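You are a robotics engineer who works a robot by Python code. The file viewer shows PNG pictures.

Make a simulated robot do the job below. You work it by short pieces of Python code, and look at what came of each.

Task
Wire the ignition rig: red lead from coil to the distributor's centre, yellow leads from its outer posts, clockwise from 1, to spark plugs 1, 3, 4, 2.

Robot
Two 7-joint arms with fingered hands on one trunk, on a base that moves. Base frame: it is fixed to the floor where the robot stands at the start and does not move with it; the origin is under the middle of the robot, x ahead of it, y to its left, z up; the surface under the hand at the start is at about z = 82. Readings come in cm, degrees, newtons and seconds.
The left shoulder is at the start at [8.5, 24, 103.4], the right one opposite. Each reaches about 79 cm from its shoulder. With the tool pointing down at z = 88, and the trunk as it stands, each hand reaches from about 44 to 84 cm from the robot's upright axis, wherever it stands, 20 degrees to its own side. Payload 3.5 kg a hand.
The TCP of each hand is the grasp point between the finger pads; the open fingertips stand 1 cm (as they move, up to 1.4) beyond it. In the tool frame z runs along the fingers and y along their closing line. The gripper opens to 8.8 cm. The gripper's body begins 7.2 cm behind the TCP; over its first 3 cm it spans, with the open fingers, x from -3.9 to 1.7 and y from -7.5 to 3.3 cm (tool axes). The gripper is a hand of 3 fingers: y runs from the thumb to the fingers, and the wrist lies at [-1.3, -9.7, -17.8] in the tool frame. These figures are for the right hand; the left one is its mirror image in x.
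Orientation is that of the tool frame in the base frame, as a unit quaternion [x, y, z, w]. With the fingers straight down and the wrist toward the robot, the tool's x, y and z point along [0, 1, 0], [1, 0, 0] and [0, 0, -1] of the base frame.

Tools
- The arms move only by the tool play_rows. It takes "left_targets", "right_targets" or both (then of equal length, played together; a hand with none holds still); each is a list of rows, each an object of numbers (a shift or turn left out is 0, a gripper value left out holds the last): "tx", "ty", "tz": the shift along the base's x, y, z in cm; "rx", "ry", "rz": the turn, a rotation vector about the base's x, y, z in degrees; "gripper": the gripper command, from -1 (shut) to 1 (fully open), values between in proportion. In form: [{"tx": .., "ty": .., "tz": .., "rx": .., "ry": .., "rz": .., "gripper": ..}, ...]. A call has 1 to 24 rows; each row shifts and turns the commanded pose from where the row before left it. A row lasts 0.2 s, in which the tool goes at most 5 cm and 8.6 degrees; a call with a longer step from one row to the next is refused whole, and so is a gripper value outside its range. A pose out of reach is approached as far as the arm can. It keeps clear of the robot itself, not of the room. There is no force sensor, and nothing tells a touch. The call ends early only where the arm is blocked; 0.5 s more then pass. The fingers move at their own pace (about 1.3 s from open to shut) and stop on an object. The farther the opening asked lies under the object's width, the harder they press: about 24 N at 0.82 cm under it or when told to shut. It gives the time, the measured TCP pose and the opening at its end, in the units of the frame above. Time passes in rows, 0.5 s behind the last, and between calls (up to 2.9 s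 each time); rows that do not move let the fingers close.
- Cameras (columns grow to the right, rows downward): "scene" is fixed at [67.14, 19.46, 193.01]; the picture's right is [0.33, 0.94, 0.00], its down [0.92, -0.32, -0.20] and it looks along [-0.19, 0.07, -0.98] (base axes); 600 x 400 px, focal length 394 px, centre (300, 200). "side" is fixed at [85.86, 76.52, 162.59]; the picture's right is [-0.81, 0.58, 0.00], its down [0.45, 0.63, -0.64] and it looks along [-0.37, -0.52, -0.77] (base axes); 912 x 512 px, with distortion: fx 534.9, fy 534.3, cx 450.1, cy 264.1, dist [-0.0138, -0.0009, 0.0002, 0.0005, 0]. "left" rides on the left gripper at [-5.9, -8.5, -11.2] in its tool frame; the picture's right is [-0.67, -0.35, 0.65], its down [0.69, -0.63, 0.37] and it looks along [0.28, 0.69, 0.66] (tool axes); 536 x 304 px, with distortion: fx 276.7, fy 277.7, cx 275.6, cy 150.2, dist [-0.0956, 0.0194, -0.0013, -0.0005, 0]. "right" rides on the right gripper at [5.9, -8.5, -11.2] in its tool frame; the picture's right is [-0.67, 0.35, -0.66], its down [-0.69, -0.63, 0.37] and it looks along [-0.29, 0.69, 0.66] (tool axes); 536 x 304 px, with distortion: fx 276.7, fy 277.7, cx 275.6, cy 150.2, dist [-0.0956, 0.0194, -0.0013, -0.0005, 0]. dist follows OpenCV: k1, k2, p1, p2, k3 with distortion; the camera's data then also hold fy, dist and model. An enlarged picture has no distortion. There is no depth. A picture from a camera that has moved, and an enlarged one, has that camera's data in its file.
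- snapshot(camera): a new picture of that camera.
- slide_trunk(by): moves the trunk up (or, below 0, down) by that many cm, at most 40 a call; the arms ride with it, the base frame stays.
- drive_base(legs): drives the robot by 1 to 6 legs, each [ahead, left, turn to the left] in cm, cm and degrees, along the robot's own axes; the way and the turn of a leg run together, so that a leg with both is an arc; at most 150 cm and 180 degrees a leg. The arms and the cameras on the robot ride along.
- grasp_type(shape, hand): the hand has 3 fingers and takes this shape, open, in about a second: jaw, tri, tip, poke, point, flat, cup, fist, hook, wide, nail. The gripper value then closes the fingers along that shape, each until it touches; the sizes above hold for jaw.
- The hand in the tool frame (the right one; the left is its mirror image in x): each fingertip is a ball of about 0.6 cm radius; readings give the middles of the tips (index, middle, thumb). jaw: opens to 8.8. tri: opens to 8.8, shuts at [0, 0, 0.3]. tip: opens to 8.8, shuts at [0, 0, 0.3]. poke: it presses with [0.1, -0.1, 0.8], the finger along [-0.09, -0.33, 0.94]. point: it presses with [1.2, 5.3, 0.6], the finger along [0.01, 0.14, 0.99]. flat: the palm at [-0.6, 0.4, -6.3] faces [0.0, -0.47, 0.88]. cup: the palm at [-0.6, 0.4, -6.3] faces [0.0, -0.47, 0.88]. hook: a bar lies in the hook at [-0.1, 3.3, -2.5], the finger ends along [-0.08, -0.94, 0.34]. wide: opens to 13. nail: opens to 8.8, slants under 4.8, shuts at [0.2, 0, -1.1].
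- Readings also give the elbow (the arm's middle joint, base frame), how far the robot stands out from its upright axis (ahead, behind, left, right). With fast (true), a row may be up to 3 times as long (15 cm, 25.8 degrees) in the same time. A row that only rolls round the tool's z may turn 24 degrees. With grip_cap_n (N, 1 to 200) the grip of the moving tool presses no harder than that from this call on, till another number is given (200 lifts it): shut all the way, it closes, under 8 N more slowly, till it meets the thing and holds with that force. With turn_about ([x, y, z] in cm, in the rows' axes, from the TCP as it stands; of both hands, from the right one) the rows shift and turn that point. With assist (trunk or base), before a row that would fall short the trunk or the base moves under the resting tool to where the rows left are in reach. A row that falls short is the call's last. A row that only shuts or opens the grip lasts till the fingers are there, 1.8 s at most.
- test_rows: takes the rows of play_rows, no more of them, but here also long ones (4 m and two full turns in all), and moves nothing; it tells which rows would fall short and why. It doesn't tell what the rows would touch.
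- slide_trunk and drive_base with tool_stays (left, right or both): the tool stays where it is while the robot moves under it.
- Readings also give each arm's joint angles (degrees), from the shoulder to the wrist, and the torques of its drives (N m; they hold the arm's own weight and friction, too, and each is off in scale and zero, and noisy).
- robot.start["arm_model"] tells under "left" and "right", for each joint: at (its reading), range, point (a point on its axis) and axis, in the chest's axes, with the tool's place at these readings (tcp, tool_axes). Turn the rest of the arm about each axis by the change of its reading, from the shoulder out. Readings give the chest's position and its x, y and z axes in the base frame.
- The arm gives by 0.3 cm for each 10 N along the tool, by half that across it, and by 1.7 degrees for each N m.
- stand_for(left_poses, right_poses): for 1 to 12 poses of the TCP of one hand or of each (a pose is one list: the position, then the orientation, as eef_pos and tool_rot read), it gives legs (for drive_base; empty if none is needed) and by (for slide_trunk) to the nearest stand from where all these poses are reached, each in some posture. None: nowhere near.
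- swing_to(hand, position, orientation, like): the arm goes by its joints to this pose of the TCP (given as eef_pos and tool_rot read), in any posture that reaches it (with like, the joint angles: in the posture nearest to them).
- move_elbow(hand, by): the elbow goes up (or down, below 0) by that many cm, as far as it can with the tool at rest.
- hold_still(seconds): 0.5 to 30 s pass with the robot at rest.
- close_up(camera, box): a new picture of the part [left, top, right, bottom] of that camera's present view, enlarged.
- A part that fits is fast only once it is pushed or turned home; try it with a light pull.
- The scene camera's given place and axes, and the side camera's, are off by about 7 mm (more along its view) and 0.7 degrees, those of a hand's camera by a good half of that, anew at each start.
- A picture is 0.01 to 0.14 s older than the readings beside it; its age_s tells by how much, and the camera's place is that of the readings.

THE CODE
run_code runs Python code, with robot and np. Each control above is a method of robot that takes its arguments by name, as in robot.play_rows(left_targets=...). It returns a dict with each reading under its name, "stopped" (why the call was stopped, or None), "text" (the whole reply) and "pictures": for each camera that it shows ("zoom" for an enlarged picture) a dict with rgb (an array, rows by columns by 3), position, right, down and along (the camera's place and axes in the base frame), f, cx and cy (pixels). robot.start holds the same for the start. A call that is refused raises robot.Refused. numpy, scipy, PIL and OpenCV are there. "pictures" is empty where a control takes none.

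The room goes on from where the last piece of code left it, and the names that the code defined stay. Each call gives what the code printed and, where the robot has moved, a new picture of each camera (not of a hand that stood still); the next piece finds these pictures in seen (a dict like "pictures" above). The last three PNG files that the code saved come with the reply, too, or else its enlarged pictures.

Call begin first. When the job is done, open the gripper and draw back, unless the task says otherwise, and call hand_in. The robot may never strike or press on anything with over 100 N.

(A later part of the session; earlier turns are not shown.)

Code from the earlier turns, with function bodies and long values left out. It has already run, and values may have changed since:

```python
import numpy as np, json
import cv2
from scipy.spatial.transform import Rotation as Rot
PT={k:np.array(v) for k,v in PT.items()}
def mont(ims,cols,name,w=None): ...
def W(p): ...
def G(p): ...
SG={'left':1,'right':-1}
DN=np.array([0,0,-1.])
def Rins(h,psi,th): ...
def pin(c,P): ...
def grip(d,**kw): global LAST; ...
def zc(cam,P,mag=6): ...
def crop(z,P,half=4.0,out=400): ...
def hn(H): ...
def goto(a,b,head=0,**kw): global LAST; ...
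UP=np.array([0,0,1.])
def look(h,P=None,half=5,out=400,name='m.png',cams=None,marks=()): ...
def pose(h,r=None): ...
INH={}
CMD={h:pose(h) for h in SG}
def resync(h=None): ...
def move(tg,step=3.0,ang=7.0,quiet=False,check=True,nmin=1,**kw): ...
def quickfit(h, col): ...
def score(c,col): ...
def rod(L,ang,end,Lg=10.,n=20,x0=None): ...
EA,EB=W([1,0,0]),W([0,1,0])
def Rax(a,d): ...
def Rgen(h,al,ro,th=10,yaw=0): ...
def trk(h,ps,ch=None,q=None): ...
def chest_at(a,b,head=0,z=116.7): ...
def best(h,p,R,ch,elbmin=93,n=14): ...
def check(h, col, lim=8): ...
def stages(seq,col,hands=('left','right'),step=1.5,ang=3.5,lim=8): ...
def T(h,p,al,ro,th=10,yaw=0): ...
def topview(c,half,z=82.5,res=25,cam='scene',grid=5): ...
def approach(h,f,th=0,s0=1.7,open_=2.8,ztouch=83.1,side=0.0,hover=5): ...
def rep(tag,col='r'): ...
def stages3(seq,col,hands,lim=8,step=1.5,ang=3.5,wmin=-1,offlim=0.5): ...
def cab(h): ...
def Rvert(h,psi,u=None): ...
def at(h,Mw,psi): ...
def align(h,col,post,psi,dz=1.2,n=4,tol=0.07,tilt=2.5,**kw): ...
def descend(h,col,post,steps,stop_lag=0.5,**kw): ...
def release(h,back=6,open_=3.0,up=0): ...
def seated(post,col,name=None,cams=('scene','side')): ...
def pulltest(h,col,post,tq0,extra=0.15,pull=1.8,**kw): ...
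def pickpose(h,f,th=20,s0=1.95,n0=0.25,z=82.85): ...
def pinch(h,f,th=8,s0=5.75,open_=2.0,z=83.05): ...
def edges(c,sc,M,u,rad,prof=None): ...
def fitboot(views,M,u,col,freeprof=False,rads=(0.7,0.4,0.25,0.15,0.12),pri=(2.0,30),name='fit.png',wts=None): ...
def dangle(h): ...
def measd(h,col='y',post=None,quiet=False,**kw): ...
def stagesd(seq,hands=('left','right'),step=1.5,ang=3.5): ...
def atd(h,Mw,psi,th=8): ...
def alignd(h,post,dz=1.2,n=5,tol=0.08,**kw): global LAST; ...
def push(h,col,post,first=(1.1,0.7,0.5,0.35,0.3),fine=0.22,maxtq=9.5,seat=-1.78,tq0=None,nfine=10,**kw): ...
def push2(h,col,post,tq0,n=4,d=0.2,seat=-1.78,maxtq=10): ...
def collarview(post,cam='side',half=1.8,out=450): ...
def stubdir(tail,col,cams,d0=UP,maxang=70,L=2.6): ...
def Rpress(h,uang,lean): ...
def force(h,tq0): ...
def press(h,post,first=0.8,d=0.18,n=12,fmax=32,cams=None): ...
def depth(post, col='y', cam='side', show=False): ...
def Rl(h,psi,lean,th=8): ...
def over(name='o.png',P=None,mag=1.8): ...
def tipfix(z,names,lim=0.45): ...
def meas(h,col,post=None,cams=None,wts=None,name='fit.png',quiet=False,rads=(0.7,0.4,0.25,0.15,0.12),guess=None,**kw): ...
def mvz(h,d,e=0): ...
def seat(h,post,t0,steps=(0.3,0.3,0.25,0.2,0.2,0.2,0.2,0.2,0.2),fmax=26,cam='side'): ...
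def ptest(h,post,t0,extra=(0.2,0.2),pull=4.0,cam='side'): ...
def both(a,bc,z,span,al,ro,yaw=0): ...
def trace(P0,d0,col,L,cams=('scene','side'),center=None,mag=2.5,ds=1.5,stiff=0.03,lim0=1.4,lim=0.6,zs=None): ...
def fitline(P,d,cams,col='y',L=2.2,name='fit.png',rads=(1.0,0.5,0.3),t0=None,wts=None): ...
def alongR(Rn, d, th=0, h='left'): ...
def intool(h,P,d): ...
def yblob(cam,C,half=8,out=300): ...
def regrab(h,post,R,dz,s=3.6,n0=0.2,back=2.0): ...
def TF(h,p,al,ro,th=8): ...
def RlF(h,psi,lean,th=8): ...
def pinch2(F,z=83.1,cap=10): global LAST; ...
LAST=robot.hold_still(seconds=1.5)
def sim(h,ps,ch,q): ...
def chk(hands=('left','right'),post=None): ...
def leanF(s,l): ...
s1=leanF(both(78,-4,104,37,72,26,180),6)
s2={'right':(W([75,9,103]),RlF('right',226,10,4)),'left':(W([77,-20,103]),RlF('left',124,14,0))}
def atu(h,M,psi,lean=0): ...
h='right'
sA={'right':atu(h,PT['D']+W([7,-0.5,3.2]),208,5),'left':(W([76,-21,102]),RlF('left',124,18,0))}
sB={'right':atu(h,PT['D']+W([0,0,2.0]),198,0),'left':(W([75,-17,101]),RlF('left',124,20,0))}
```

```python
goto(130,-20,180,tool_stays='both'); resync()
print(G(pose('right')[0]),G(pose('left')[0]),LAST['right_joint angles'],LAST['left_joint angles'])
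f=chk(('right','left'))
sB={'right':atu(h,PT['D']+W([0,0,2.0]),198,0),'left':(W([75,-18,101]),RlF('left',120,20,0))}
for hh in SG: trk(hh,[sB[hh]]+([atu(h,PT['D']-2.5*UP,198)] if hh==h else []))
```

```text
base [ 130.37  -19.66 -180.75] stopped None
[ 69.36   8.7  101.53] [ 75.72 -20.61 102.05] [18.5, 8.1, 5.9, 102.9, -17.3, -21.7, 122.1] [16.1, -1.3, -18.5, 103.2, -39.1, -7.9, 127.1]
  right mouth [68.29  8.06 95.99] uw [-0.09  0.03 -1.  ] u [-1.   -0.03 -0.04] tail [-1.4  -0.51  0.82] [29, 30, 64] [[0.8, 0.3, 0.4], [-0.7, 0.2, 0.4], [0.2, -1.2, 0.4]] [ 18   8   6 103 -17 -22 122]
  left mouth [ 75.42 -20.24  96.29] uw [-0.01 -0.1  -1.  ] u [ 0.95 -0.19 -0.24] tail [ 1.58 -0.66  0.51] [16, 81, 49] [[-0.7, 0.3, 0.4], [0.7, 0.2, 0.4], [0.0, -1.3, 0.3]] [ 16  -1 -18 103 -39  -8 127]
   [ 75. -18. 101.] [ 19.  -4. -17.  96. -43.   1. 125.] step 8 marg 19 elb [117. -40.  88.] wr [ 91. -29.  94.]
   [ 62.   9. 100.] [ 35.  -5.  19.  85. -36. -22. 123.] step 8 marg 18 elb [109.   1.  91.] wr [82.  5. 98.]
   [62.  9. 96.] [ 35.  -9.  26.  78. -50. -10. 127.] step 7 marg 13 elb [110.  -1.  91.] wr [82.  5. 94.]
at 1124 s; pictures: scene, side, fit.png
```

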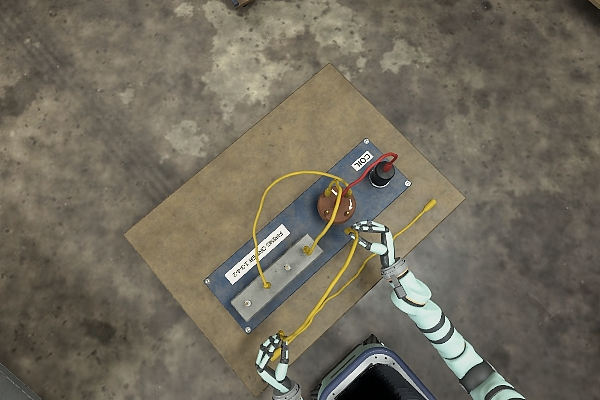

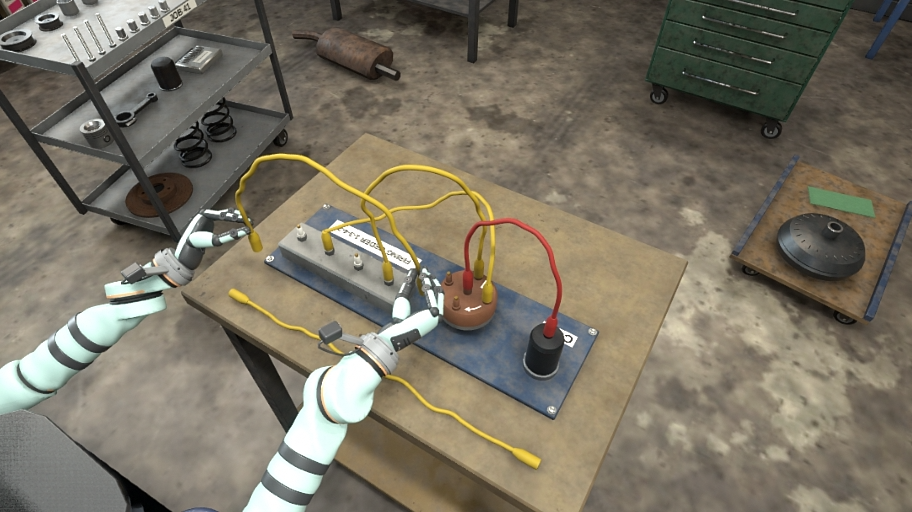

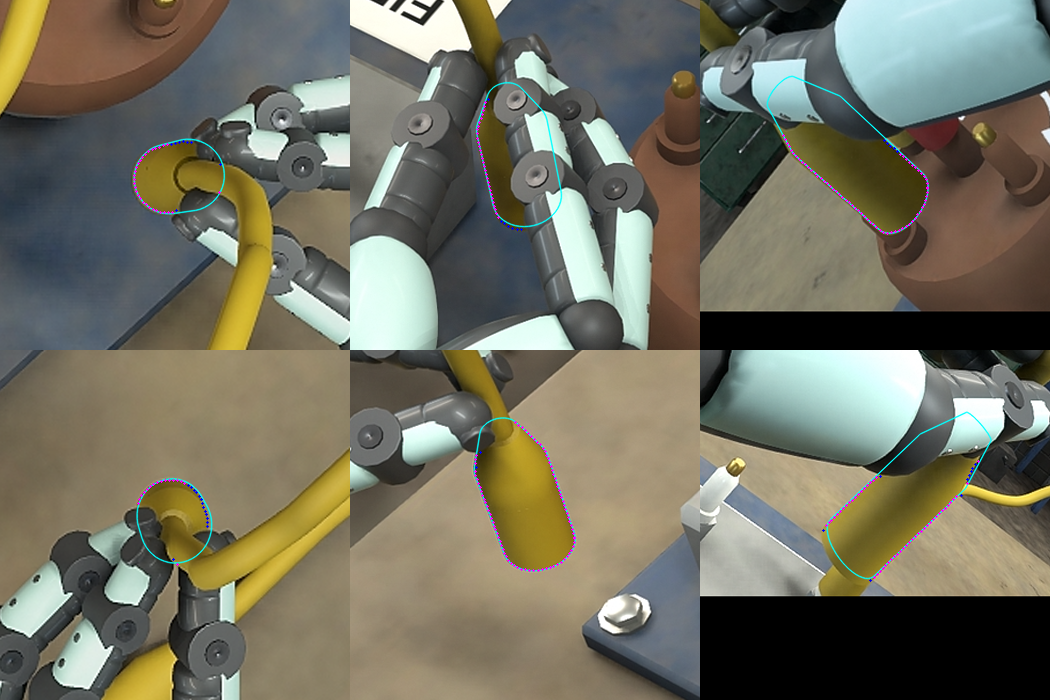

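```python
move(sB,step=0.7,ang=2,quiet=True); LAST=robot.hold_still(seconds=0.7)
f=meas(h,'y','D'); print(LAST['right_joint angles']); over(P=W([63,6,97]),mag=3.6)
```

```text
right mouth-post [-0.09  0.03  1.81] uw [-0.06  0.05 -1.  ] tilt 4.5 u [-1.    0.04  0.  ] tail [-1.57 -0.48  0.82] [(17, 28), (37, 37), (66, 67)] fix [array([-0.11, -0.04])] tq [4.35, -0.13, 0.64, -0.01]
[33.6, -2.5, 15.2, 85.6, -38.1, -24.4, 130.4]
(400, 600, 3) (514, 912, 3)
at 1128 s; pictures: scene, right, left, side, fit.png, o.png
```

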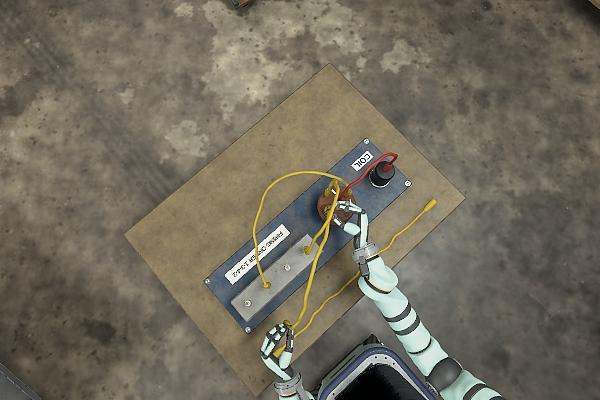

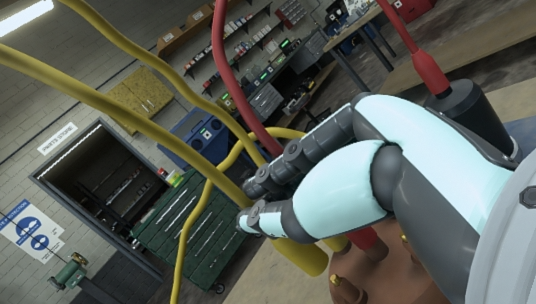

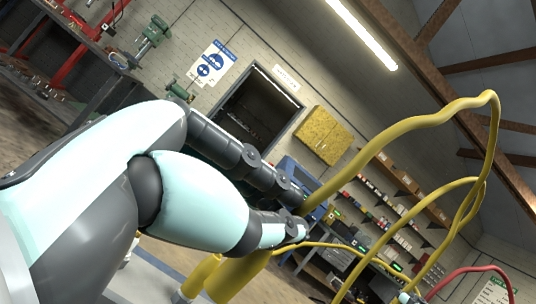

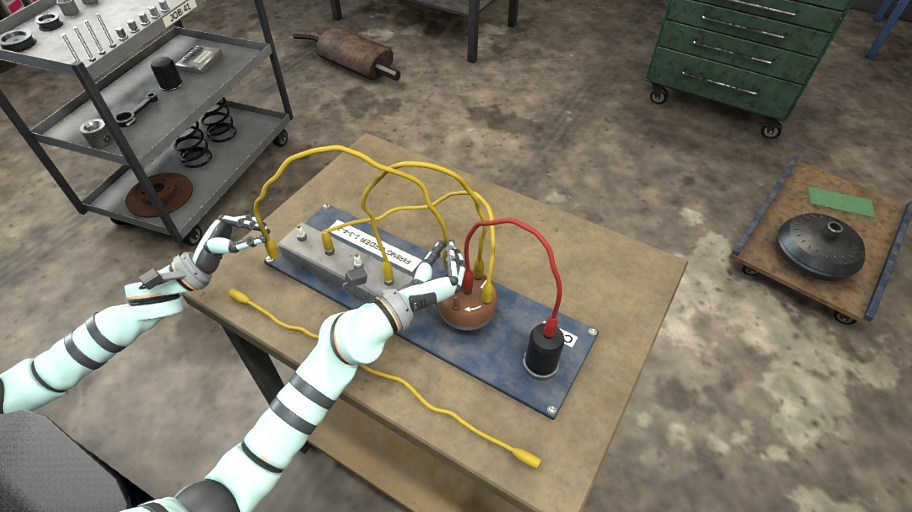

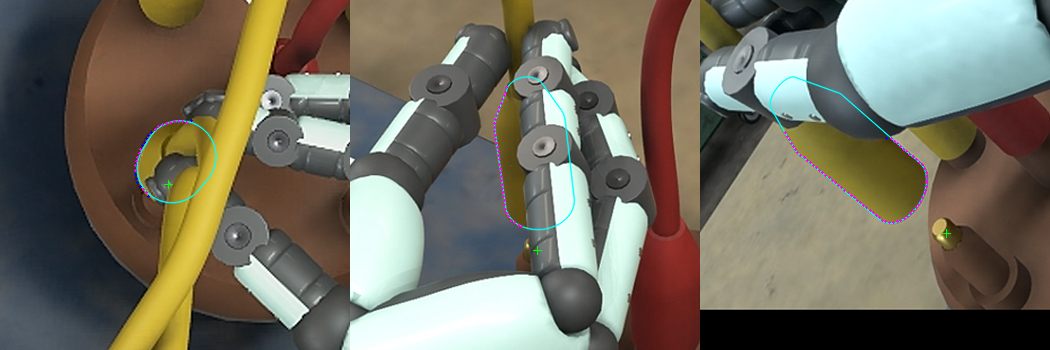

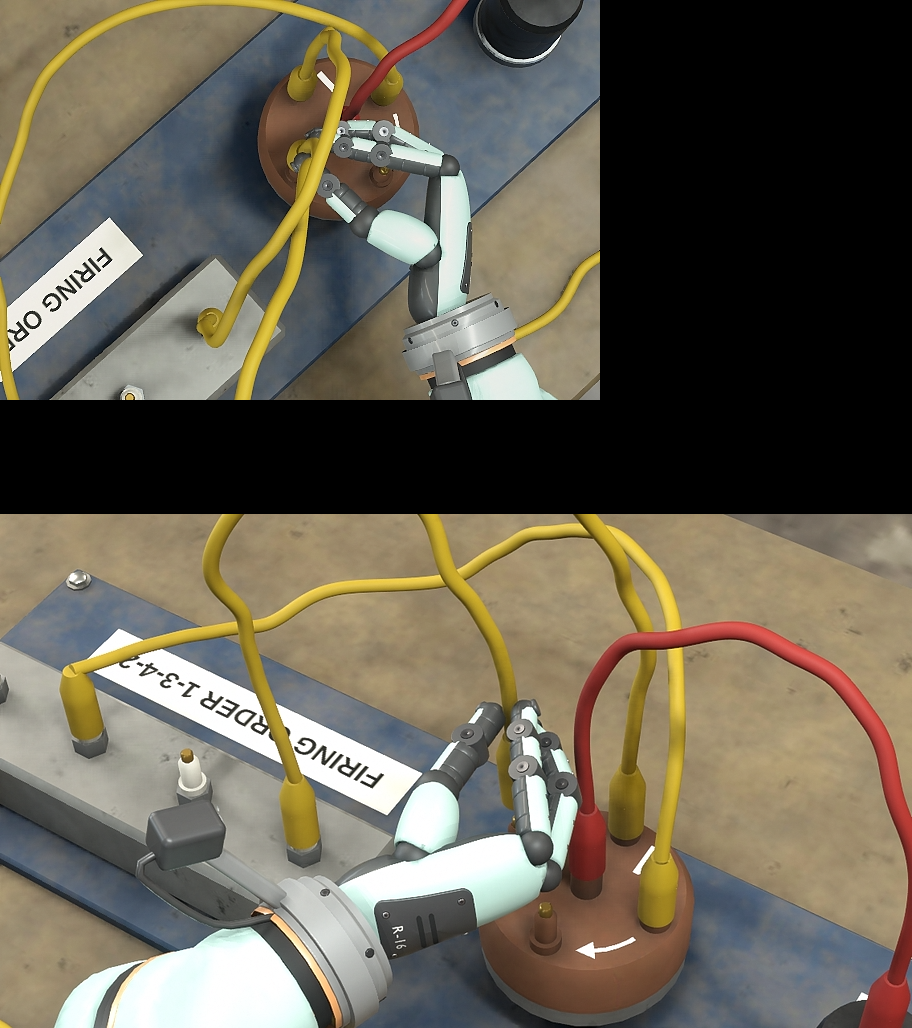

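```python
def alignu(h,post,psi,dz=1.0,n=3,tol=0.1,gain=0.7):
    for k in range(n):
        p,R=pose(h); m,u=INH[h]; M=p+R@m; v=R@u; w=np.cross(v,DN)*gain; dR=Rot.from_rotvec(w).as_matrix(); e=PT[post]+dz*UP-M
        pc,Rc=CMD[h]; move({h:(M+dR@(pc-M)+e*0.9,dR@Rc)},step=0.4,ang=1.5,quiet=True)
        global LAST; LAST=robot.hold_still(seconds=0.5); f=meas(h,'y',post,rads=(0.5,0.3,0.15,0.12)); e=f['M']-PT[post]
        if np.hypot(e[0],e[1])<tol and abs(e[2]-dz)<0.25 and f['u'][2]<-np.cos(np.radians(3)): return True
    return False
print(alignu(h,'D',198))
```

```text
right mouth-post [-0.23  0.18  1.26] uw [-0.02  0.02 -1.  ] tilt 1.8 u [-1.    0.04  0.01] tail [-1.53 -0.47  0.78] [(18, 29), (25, 36), (65, 65)] fix [array([-0.11, -0.04])] tq [4.39, -0.16, 0.62, -0.01]
right mouth-post [-0.08  0.07  0.91] uw [-0.01  0.01 -1.  ] tilt 0.9 u [-1.    0.05  0.01] tail [-1.62 -0.45  0.83] [(26, 29), (38, 39), (50, 65)] fix [array([-0.11, -0.04])] tq [4.54, -0.16, 0.64, -0.01]
right mouth-post [-0.13 -0.03  1.06] uw [-0.02 -0.   -1.  ] tilt 1.0 u [-1.    0.05  0.02] tail [-1.61 -0.42  0.8 ] [(15, 28), (32, 40), (54, 65)] fix [array([-0.11, -0.04])] tq [4.5, -0.16, 0.65, -0.01]
False
at 1132 s; pictures: scene, right, side, fit.png
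```

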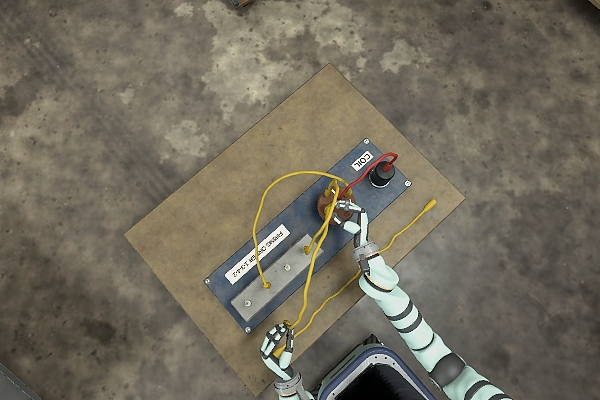

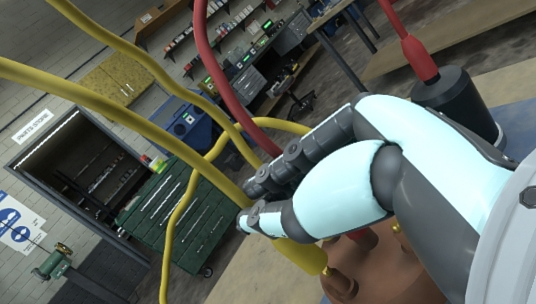

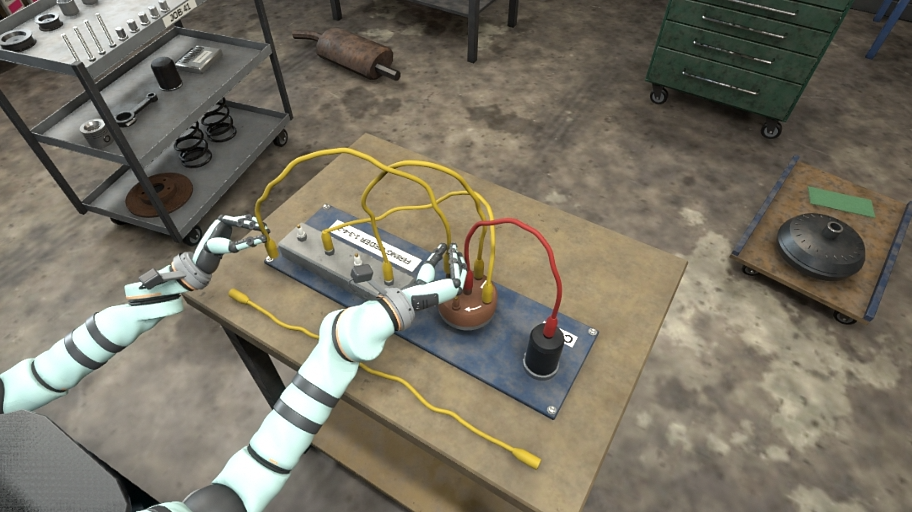

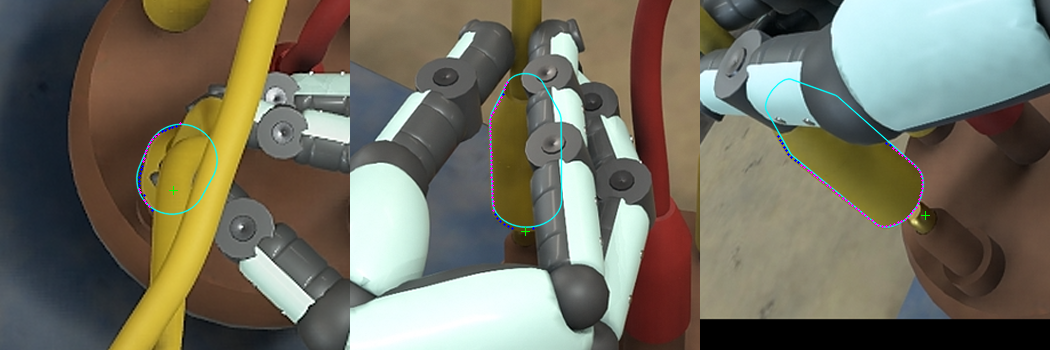

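```python
move({h:(CMD[h][0]+W([0.08,0,0]),CMD[h][1])},quiet=True,check=False); t0=list(LAST[h+'_joint torques'])
ims=[]
for d in(0.7,0.5,0.45):
    mvz(h,-d); f=meas(h,'y','D',name=None,rads=(0.4,0.25,0.15,0.12)); ims+=f['ims']; print(depth('D'),force(h,t0).round(1))
mont(ims,3,'fit.png')
```

```text
right mouth-post [0.26 0.12 0.58] uw [ 0.01  0.   -1.  ] tilt 0.6 u [-1.    0.04 -0.  ] tail [-1.4  -0.55  0.7 ] [(3, 10), (37, 43), (52, 64)] fix [array([-0.11, -0.04])] tq [4.46, -0.21, 0.7, 0.01]
(np.float64(-2.03), np.float64(0.0)) [-2.6  0.4  0.2]
right mouth-post [ 0.1   0.01 -0.17] uw [-0.01  0.   -1.  ] tilt 0.7 u [-1.    0.05  0.02] tail [-1.52 -0.5   0.75] [(20, 27), (38, 42), (65, 66)] fix [array([-0.11, -0.04])] tq [4.56, -0.16, 0.62, -0.02]
(np.float64(-0.4), np.float64(0.77)) [-0.3  0.  -0.1]
right mouth-post [-0.04 -0.04 -0.71] uw [-0.02  0.02 -1.  ] tilt 1.4 u [-1.    0.06  0.02] tail [-1.68 -0.36  0.97] [(24, 29), (41, 41), (45, 64)] fix [array([-0.11, -0.04])] tq [4.48, -0.11, 0.62, -0.02]
(np.float64(-0.7), np.float64(0.68)) [ 0.9 -0.  -0.4]
at 1134 s; pictures: scene, right, side, fit.png
```

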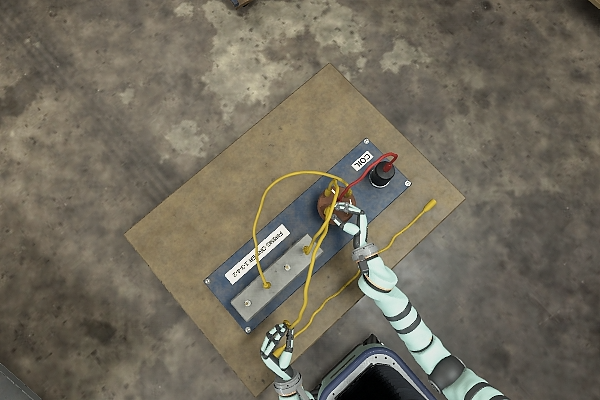

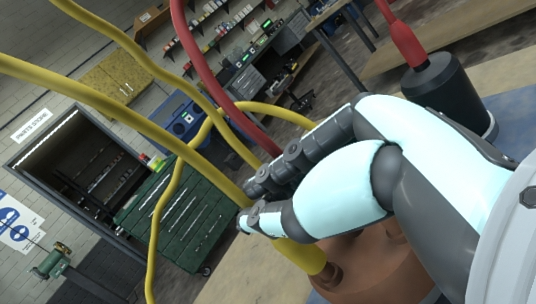

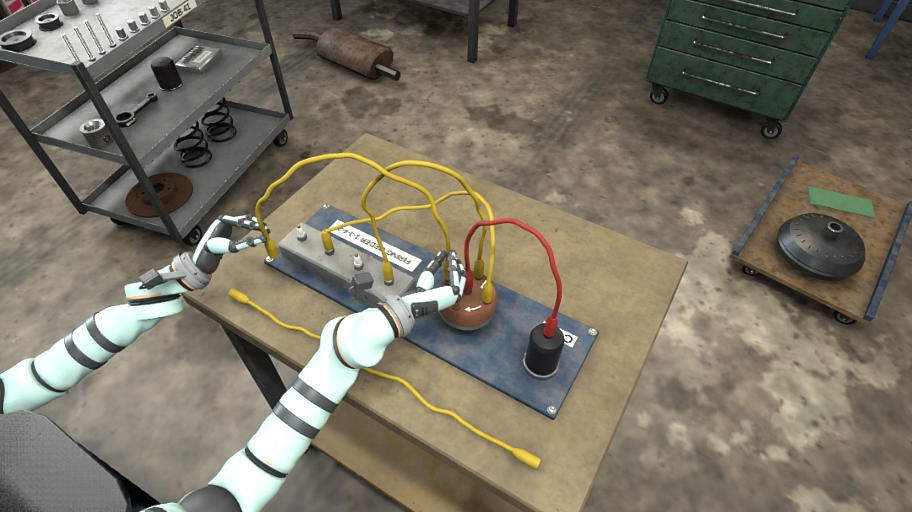

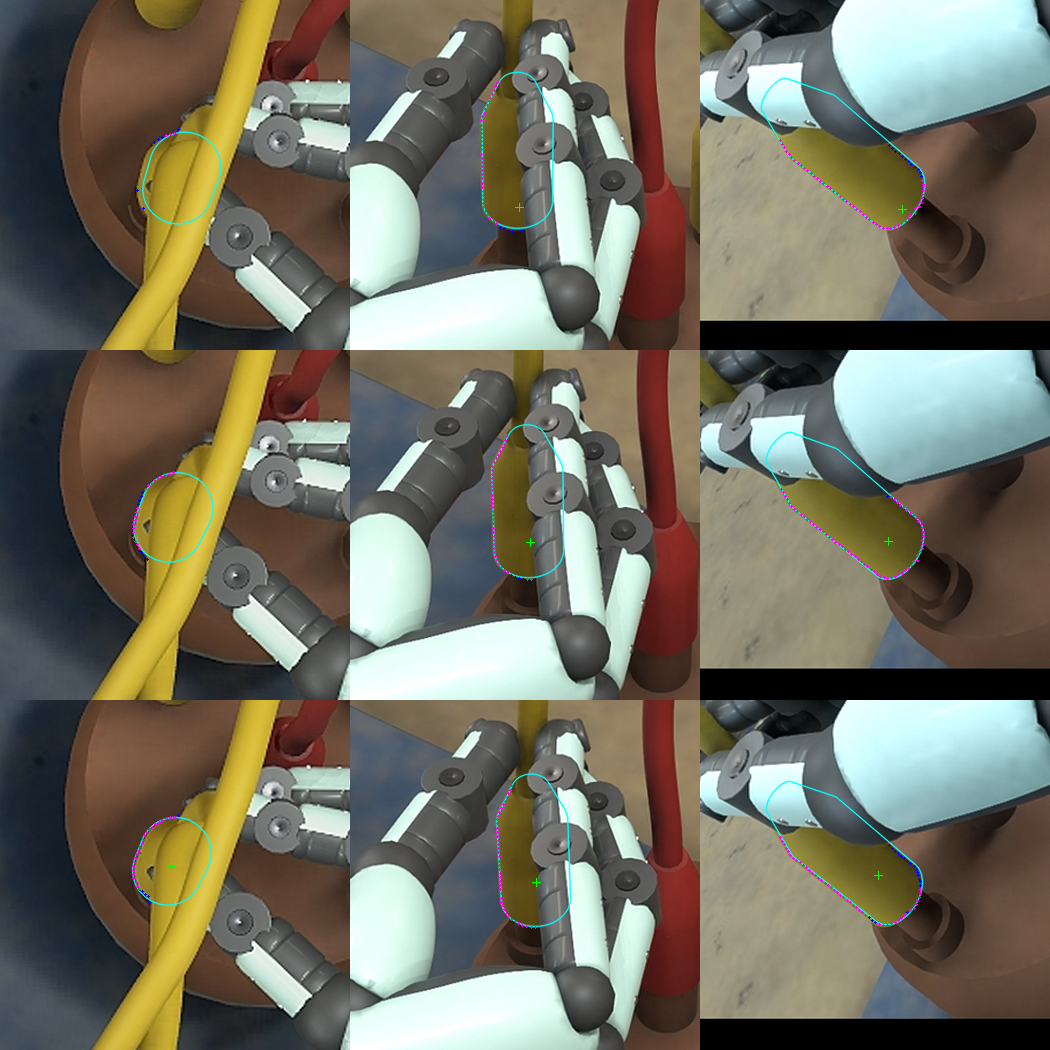

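```python
grip({h:0},grip_cap_n=13)
ok=seat(h,'D',t0,steps=(0.35,0.3,0.3,0.25),fmax=7)
mvz(h,0.35); grip({h:1.3}); LAST=robot.hold_still(seconds=0.5); dp=depth('D'); print(dp)
Tl=PT['D']+(dp[0]+4.2)*UP
P2,d2,n,ims=fitline(Tl+3*UP,UP,('side',h),t0=(-1.5,2),name='m.png'); print(G(P2-PT['D']),G(d2),n,intool(h,P2,d2), pose(h)[1].T@(Tl-pose(h)[0]))
```

```text
right w 0.0 [[0.75, 0.33, 0.4], [-0.59, 0.31, 0.46], [0.09, -1.34, 0.34]]
  cmd -0.35 hand -0.32 depth (np.float64(-0.8), np.float64(0.73)) slip 0.15 F [-1.8  0.5 -3.3] w 0.0
  cmd -0.65 hand -0.63 depth (np.float64(-1.25), np.float64(0.88)) slip 0.01 F [-0.1 -0.1 -2.7] w 0.0
  cmd -0.95 hand -0.93 depth (np.float64(-1.35), np.float64(0.49)) slip 0.21 F [ 1.1  0.  -4.9] w 0.0
  cmd -1.20 hand -1.04 depth (np.float64(-1.35), np.float64(0.59)) slip 0.32 F [ 0.3 -1.  -5.5] w 0.0
right w 1.34 [[0.7, 1.23, 0.29], [-0.7, 0.97, 0.23], [-0.11, -1.24, 0.27]]
(np.float64(-1.33), np.float64(1.31))
[0.18 0.18 5.87] [ 0. -0.  1.] [23, 0] (array([ 0.  , -0.13,  0.59]), array([ 1.  , -0.05, -0.01])) [-1.48 -0.19  0.82]
at 1143 s; pictures: scene, right, side, fit.png, m.png
```

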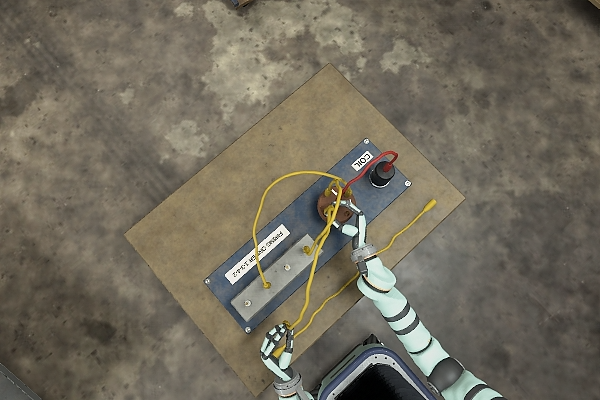

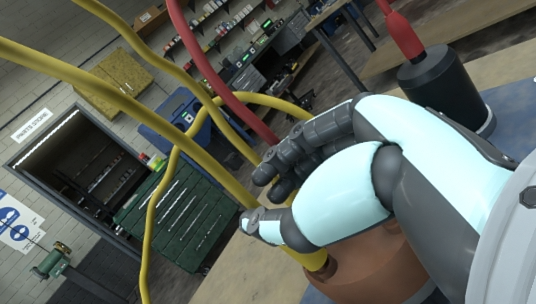

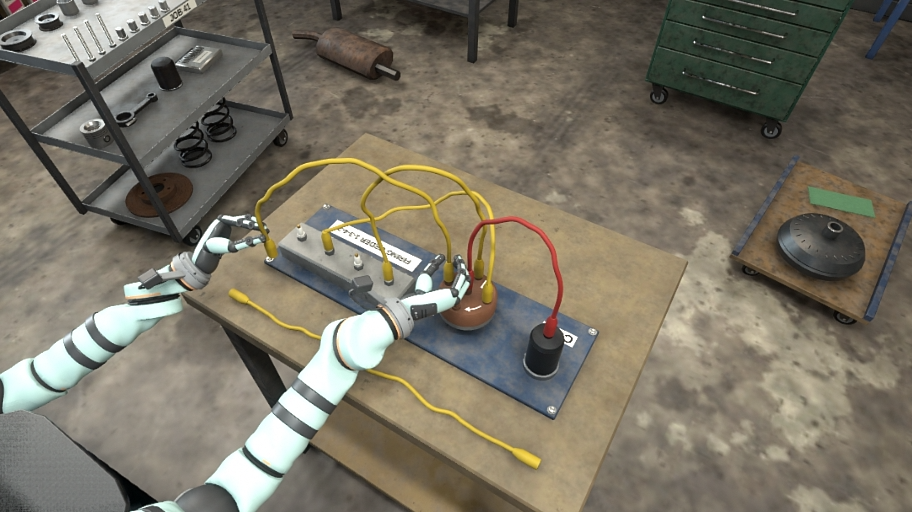

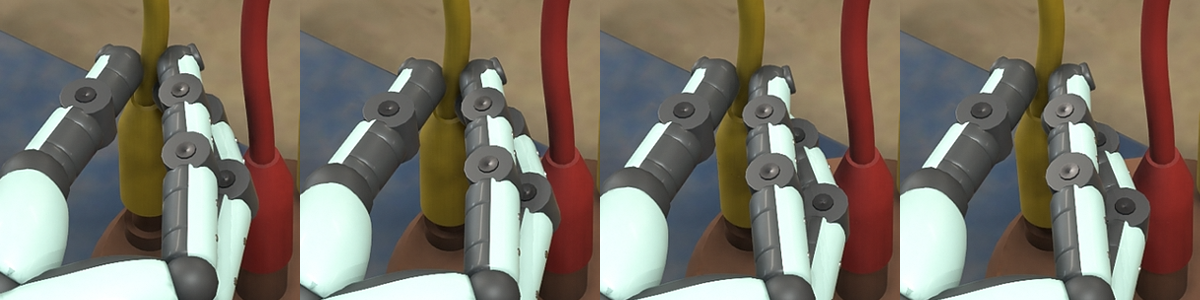

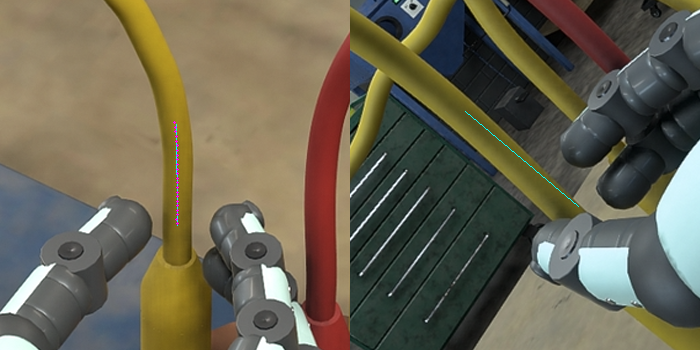

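```python
grip({h:0.8}); Rc=CMD[h][1]
move({h:(CMD[h][0]+0.5*Rc[:,2]-0.3*UP,Rc)},step=0.3,quiet=True,check=False); t0=list(LAST[h+'_joint torques'])
grip({h:0},grip_cap_n=20); LAST=robot.hold_still(seconds=0.5); print(force(h,t0).round(1),pose(h)[1].T@(Tl-pose(h)[0]))
ok=seat(h,'D',t0,steps=(0.4,0.3,0.25,0.2,0.2,0.2,0.2,0.2,0.2))
```

```text
right w 1.02 [[0.67, 0.94, 0.22], [-0.72, 0.83, 0.12], [0.08, -0.65, 0.07]]
right w 0.68 [[0.67, 0.81, 0.34], [-0.67, 0.57, 0.23], [0.13, -0.65, 0.27]]
[0.7 0.8 1.3] [-1.04 -0.24  0.49]
  cmd -0.40 hand -0.00 depth (np.float64(-1.33), np.float64(1.29)) slip -0.03 F [ 5.5  0.2 -3.9] w 0.62
  cmd -0.70 hand -0.17 depth (np.float64(-1.3), np.float64(1.09)) slip 0.17 F [ 1.1 -1.  -6.2] w 0.05
  cmd -0.95 hand -0.71 depth (np.float64(-1.3), np.float64(1.33)) slip 0.71 F [ 2.7 -1.4  1.1] w 0.01
at 1151 s; pictures: scene, right, side, fit.png
```

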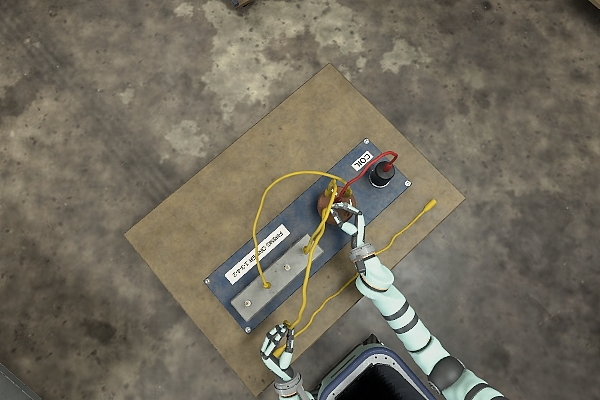

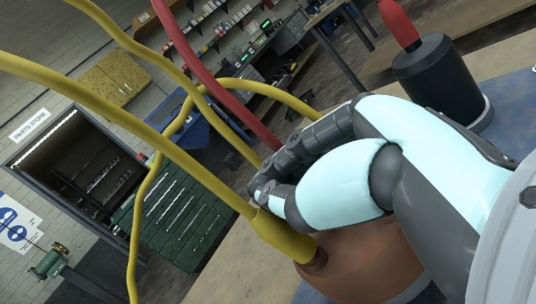

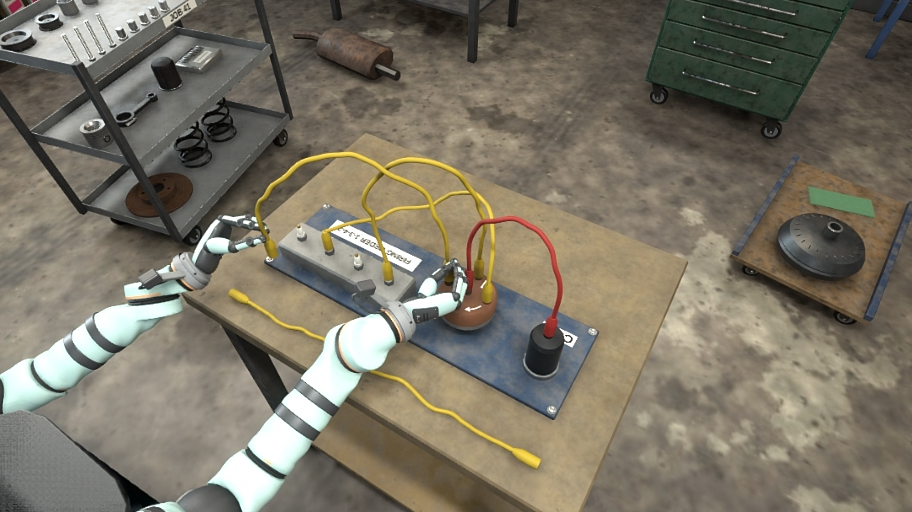

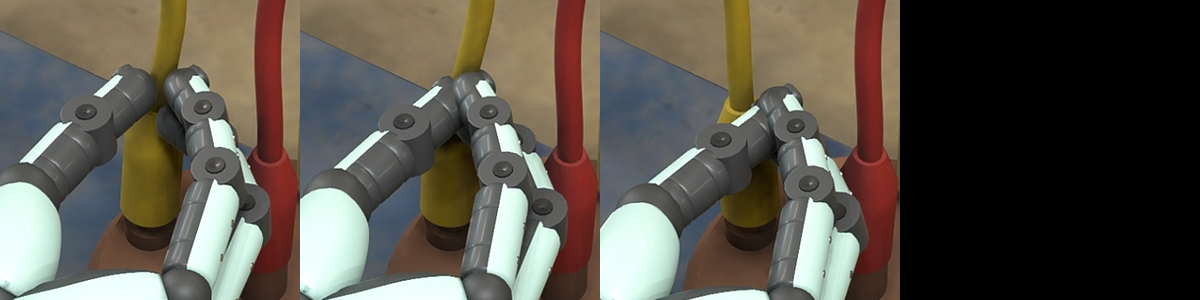

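```python
Rc=CMD[h][1]; move({h:(CMD[h][0]-2.0*Rc[:,2]+1.2*UP,Rc)},step=0.5,quiet=True,check=False); LAST=robot.hold_still(seconds=0.5); dp=depth('D'); print(dp,depth('ctr','r'))
for psi,th in[(183,18),(188,18),(183,12)]:
    R=Rins(h,psi,th); p=PT['D']+(dp[0]+3.6)*UP-R@np.array([0,-0.1,0.1]); print(psi,th); trk(h,[(p-2.5*R[:,2],R),(p,R),(p-1.5*UP,R)])
```

```text
(np.float64(-1.3), np.float64(0.73)) (np.float64(-1.9), np.float64(1.32))
183 18
   [64.  8. 96.] [ 37.  -9.  14.  86. -42. -56. 135.] step 7 marg 13 elb [109.  -2.  92.] wr [ 81.  -0. 100.]
   [61.  8. 95.] [ 41.  -7.  14.  78. -45. -54. 140.] step 8 marg 14 elb [107.  -1.  93.] wr [79. -1. 99.]
   [61.  8. 94.] [ 40.  -6.  13.  76. -47. -53. 144.] step 2 marg 16 elb [107.  -0.  93.] wr [79. -1. 98.]
188 18
   [64.  9. 96.] [ 35.  -5.  12.  88. -33. -54. 130.] step 9 marg 17 elb [109.   1.  91.] wr [ 82.   1. 100.]
   [61.  8. 95.] [ 38.  -3.  11.  80. -36. -52. 135.] step 7 marg 18 elb [108.   1.  92.] wr [80.  1. 99.]
   [61.  8. 94.] [ 38.  -3.  11.  78. -38. -51. 137.] step 2 marg 19 elb [108.   2.  92.] wr [80.  1. 98.]
183 12
   [64.  8. 96.] [ 35. -11.  16.  84. -52. -46. 141.] step 6 marg 11 elb [110.  -2.  92.] wr [82. -0. 98.]
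   [61.  8. 95.] [ 40.  -8.  16.  76. -55. -46. 147.] step 8 marg 12 elb [108.  -1.  93.] wr [79. -1. 97.]
   [61.  8. 94.] [ 39.  -8.  15.  74. -58. -46. 151.] step 3 marg 14 elb [108.  -1.  93.] wr [79. -1. 96.]
at 1153 s; pictures: scene, right, side, 3450_zoom.png, 3451_zoom.png
```

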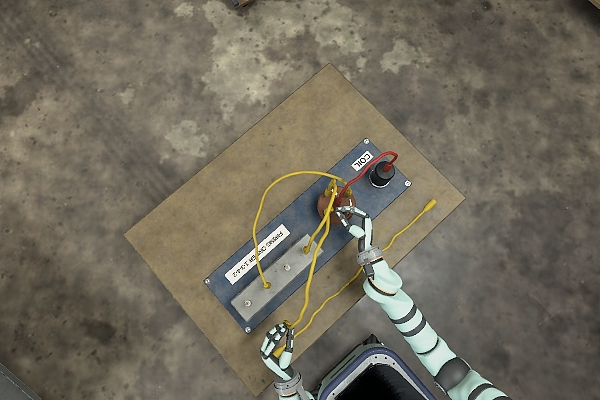

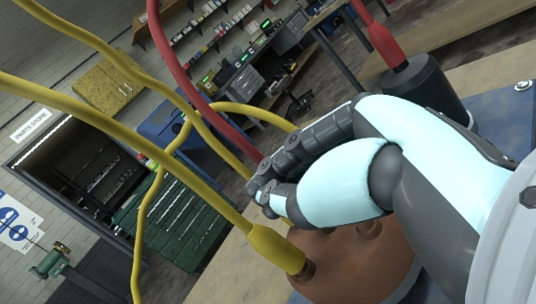

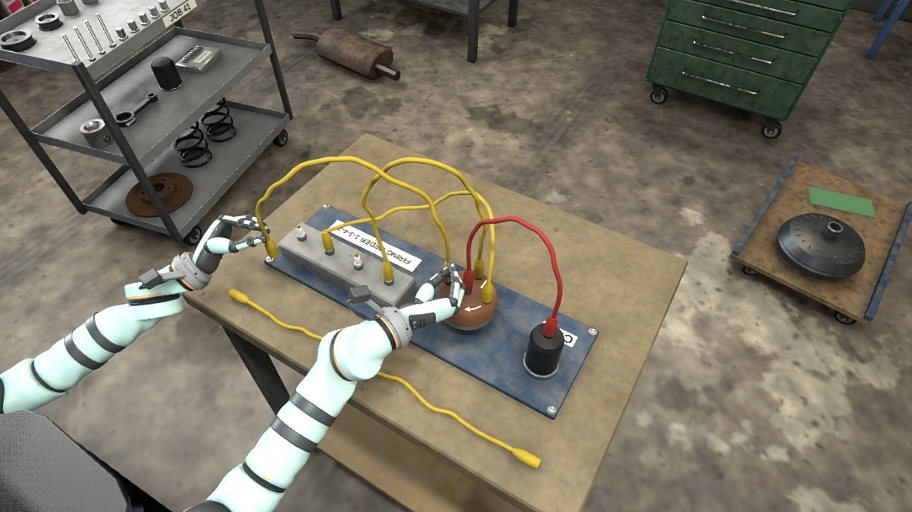

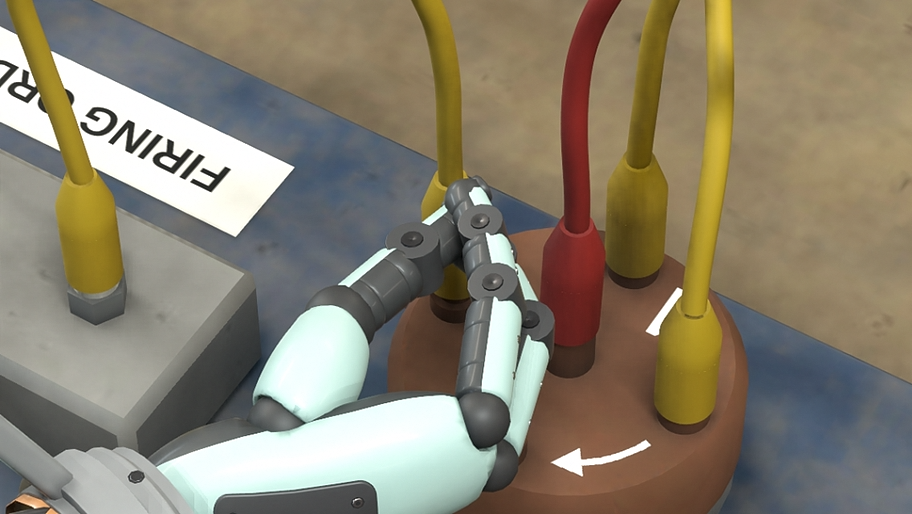

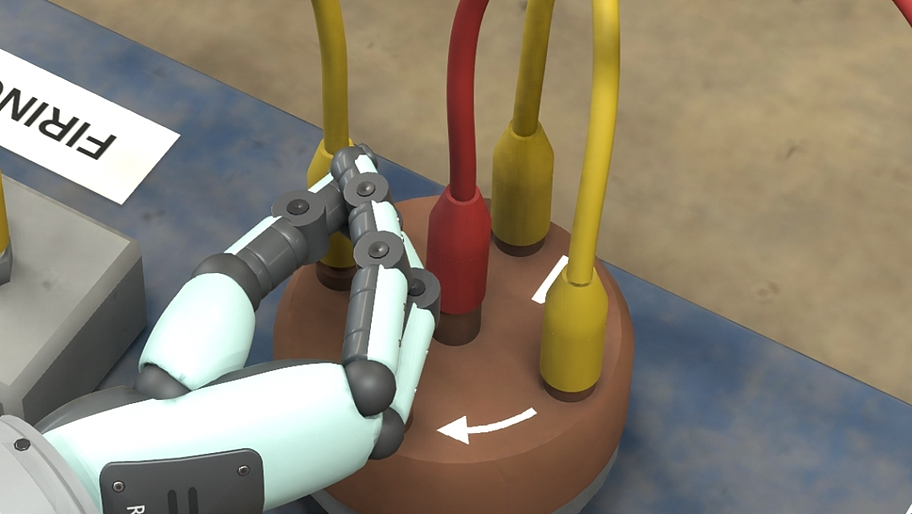

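```python
R=Rins(h,185,18); p=PT['D']+(dp[0]+3.65)*UP-R@np.array([0,-0.1,0.1])
move({h:(p-2.8*R[:,2]+1.0*UP,R)},step=0.7,ang=3,quiet=True)
grip({h:2.1},grip_cap_n=12)
ims=regrab(h,'D',R,dp[0],s=3.65,n0=0.1,back=2.5); print(LAST['right_joint angles'],LAST['right_fingertips'],depth('D'))
```

```text
right w 2.01 [[0.72, 1.61, 0.33], [-0.67, 1.6, 0.28], [0.03, -1.74, 0.22]]
right at [61.2   8.18 95.22] err [ 0.32 -0.45  0.35] rot 0.8 w 2.07 q [ 39.   1.   5.  79. -35. -60. 145.] elb [107.   3.  93.]
err [ 0.01 -0.02  0.14]
[38.8, 1.0, 4.8, 78.8, -35.1, -60.0, 145.3] [[0.72, 1.61, 0.33], [-0.72, 1.34, 0.31], [0.03, -1.74, 0.22]] (np.float64(-0.35), np.float64(0.12))
at 1161 s; pictures: scene, right, side, m.png
```

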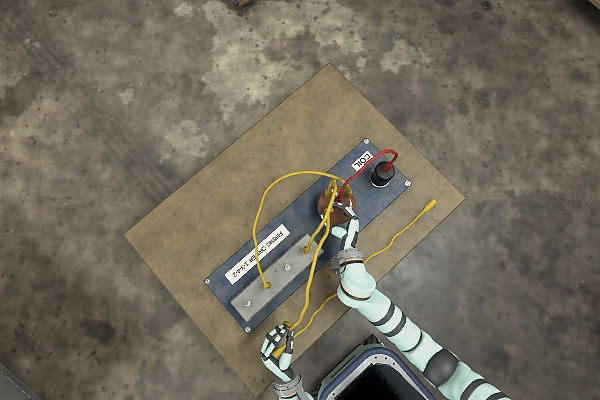

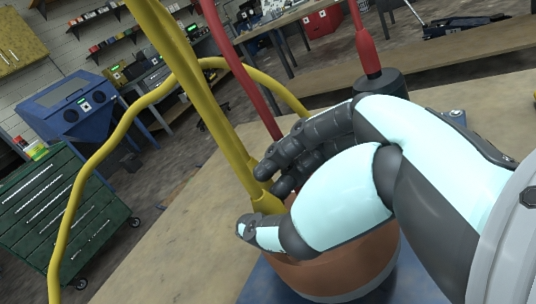

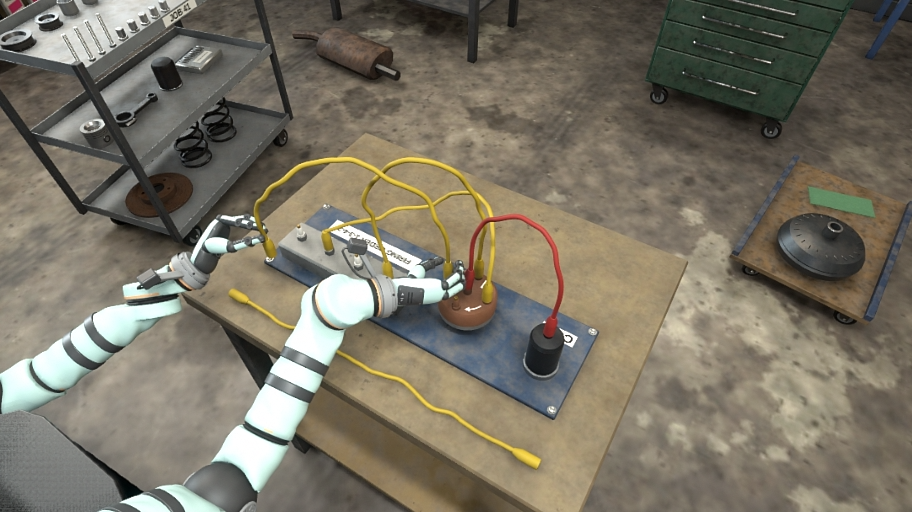

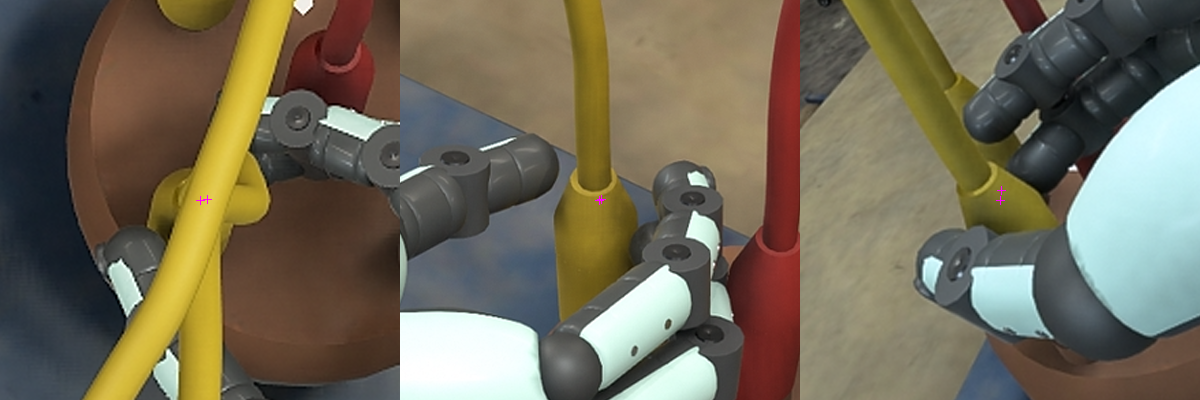

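```python
print(G(CMD[h][0]-p))
move({h:(CMD[h][0]+W([0,-0.25,0]),CMD[h][1])},quiet=True,check=False)
Ctop=PT['D']+2.9*UP; ref=crop(zc('side',Ctop,6),Ctop,2.5,300)
def topdz(ref,C,cam='side',box=(120,95,180,175)):
    z=crop(zc(cam,C,6),C,2.5,300); x0,y0,x1,y1=box; t=ref['rgb'][y0:y1,x0:x1]; r=cv2.matchTemplate(z['rgb'],t,cv2.TM_CCOEFF_NORMED); _,v,_,loc=cv2.minMaxLoc(r)
    k=(pin(z,C-UP)[0]-pin(z,C)[0]); d=np.array([loc[0]-x0,loc[1]-y0]); return round(-float(d@k/(k@k)),2),round(v,2),z['rgb']
t0=list(LAST[h+'_joint torques'])
grip({h:0},grip_cap_n=22); LAST=robot.hold_still(seconds=0.5); d,v,im=topdz(ref,Ctop); print(force(h,t0).round(1),d,v,G(pose(h)[0]-p)); ims=[ref['rgb'],im]
ims+=look(h,PT['D']+1.5*UP,half=4,out=300,name=None); mont(ims,5,'m.png')
```

```text
[-0.31  0.43 -0.21]
right at [61.24  7.81 95.08] err [ 0.37 -0.57  0.21] rot 0.7 w 2.12 q [ 39.   1.   5.  79. -36. -60. 146.] elb [107.   3.  93.]
right w 1.03 [[0.71, 0.45, 0.33], [-0.72, 1.0, 0.2], [0.02, -1.55, 0.17]]
[ 12.2 -11.   -3.7] -0.5 0.82 [-0.3   0.04 -0.04]
at 1164 s; pictures: scene, right, side, m.png
```

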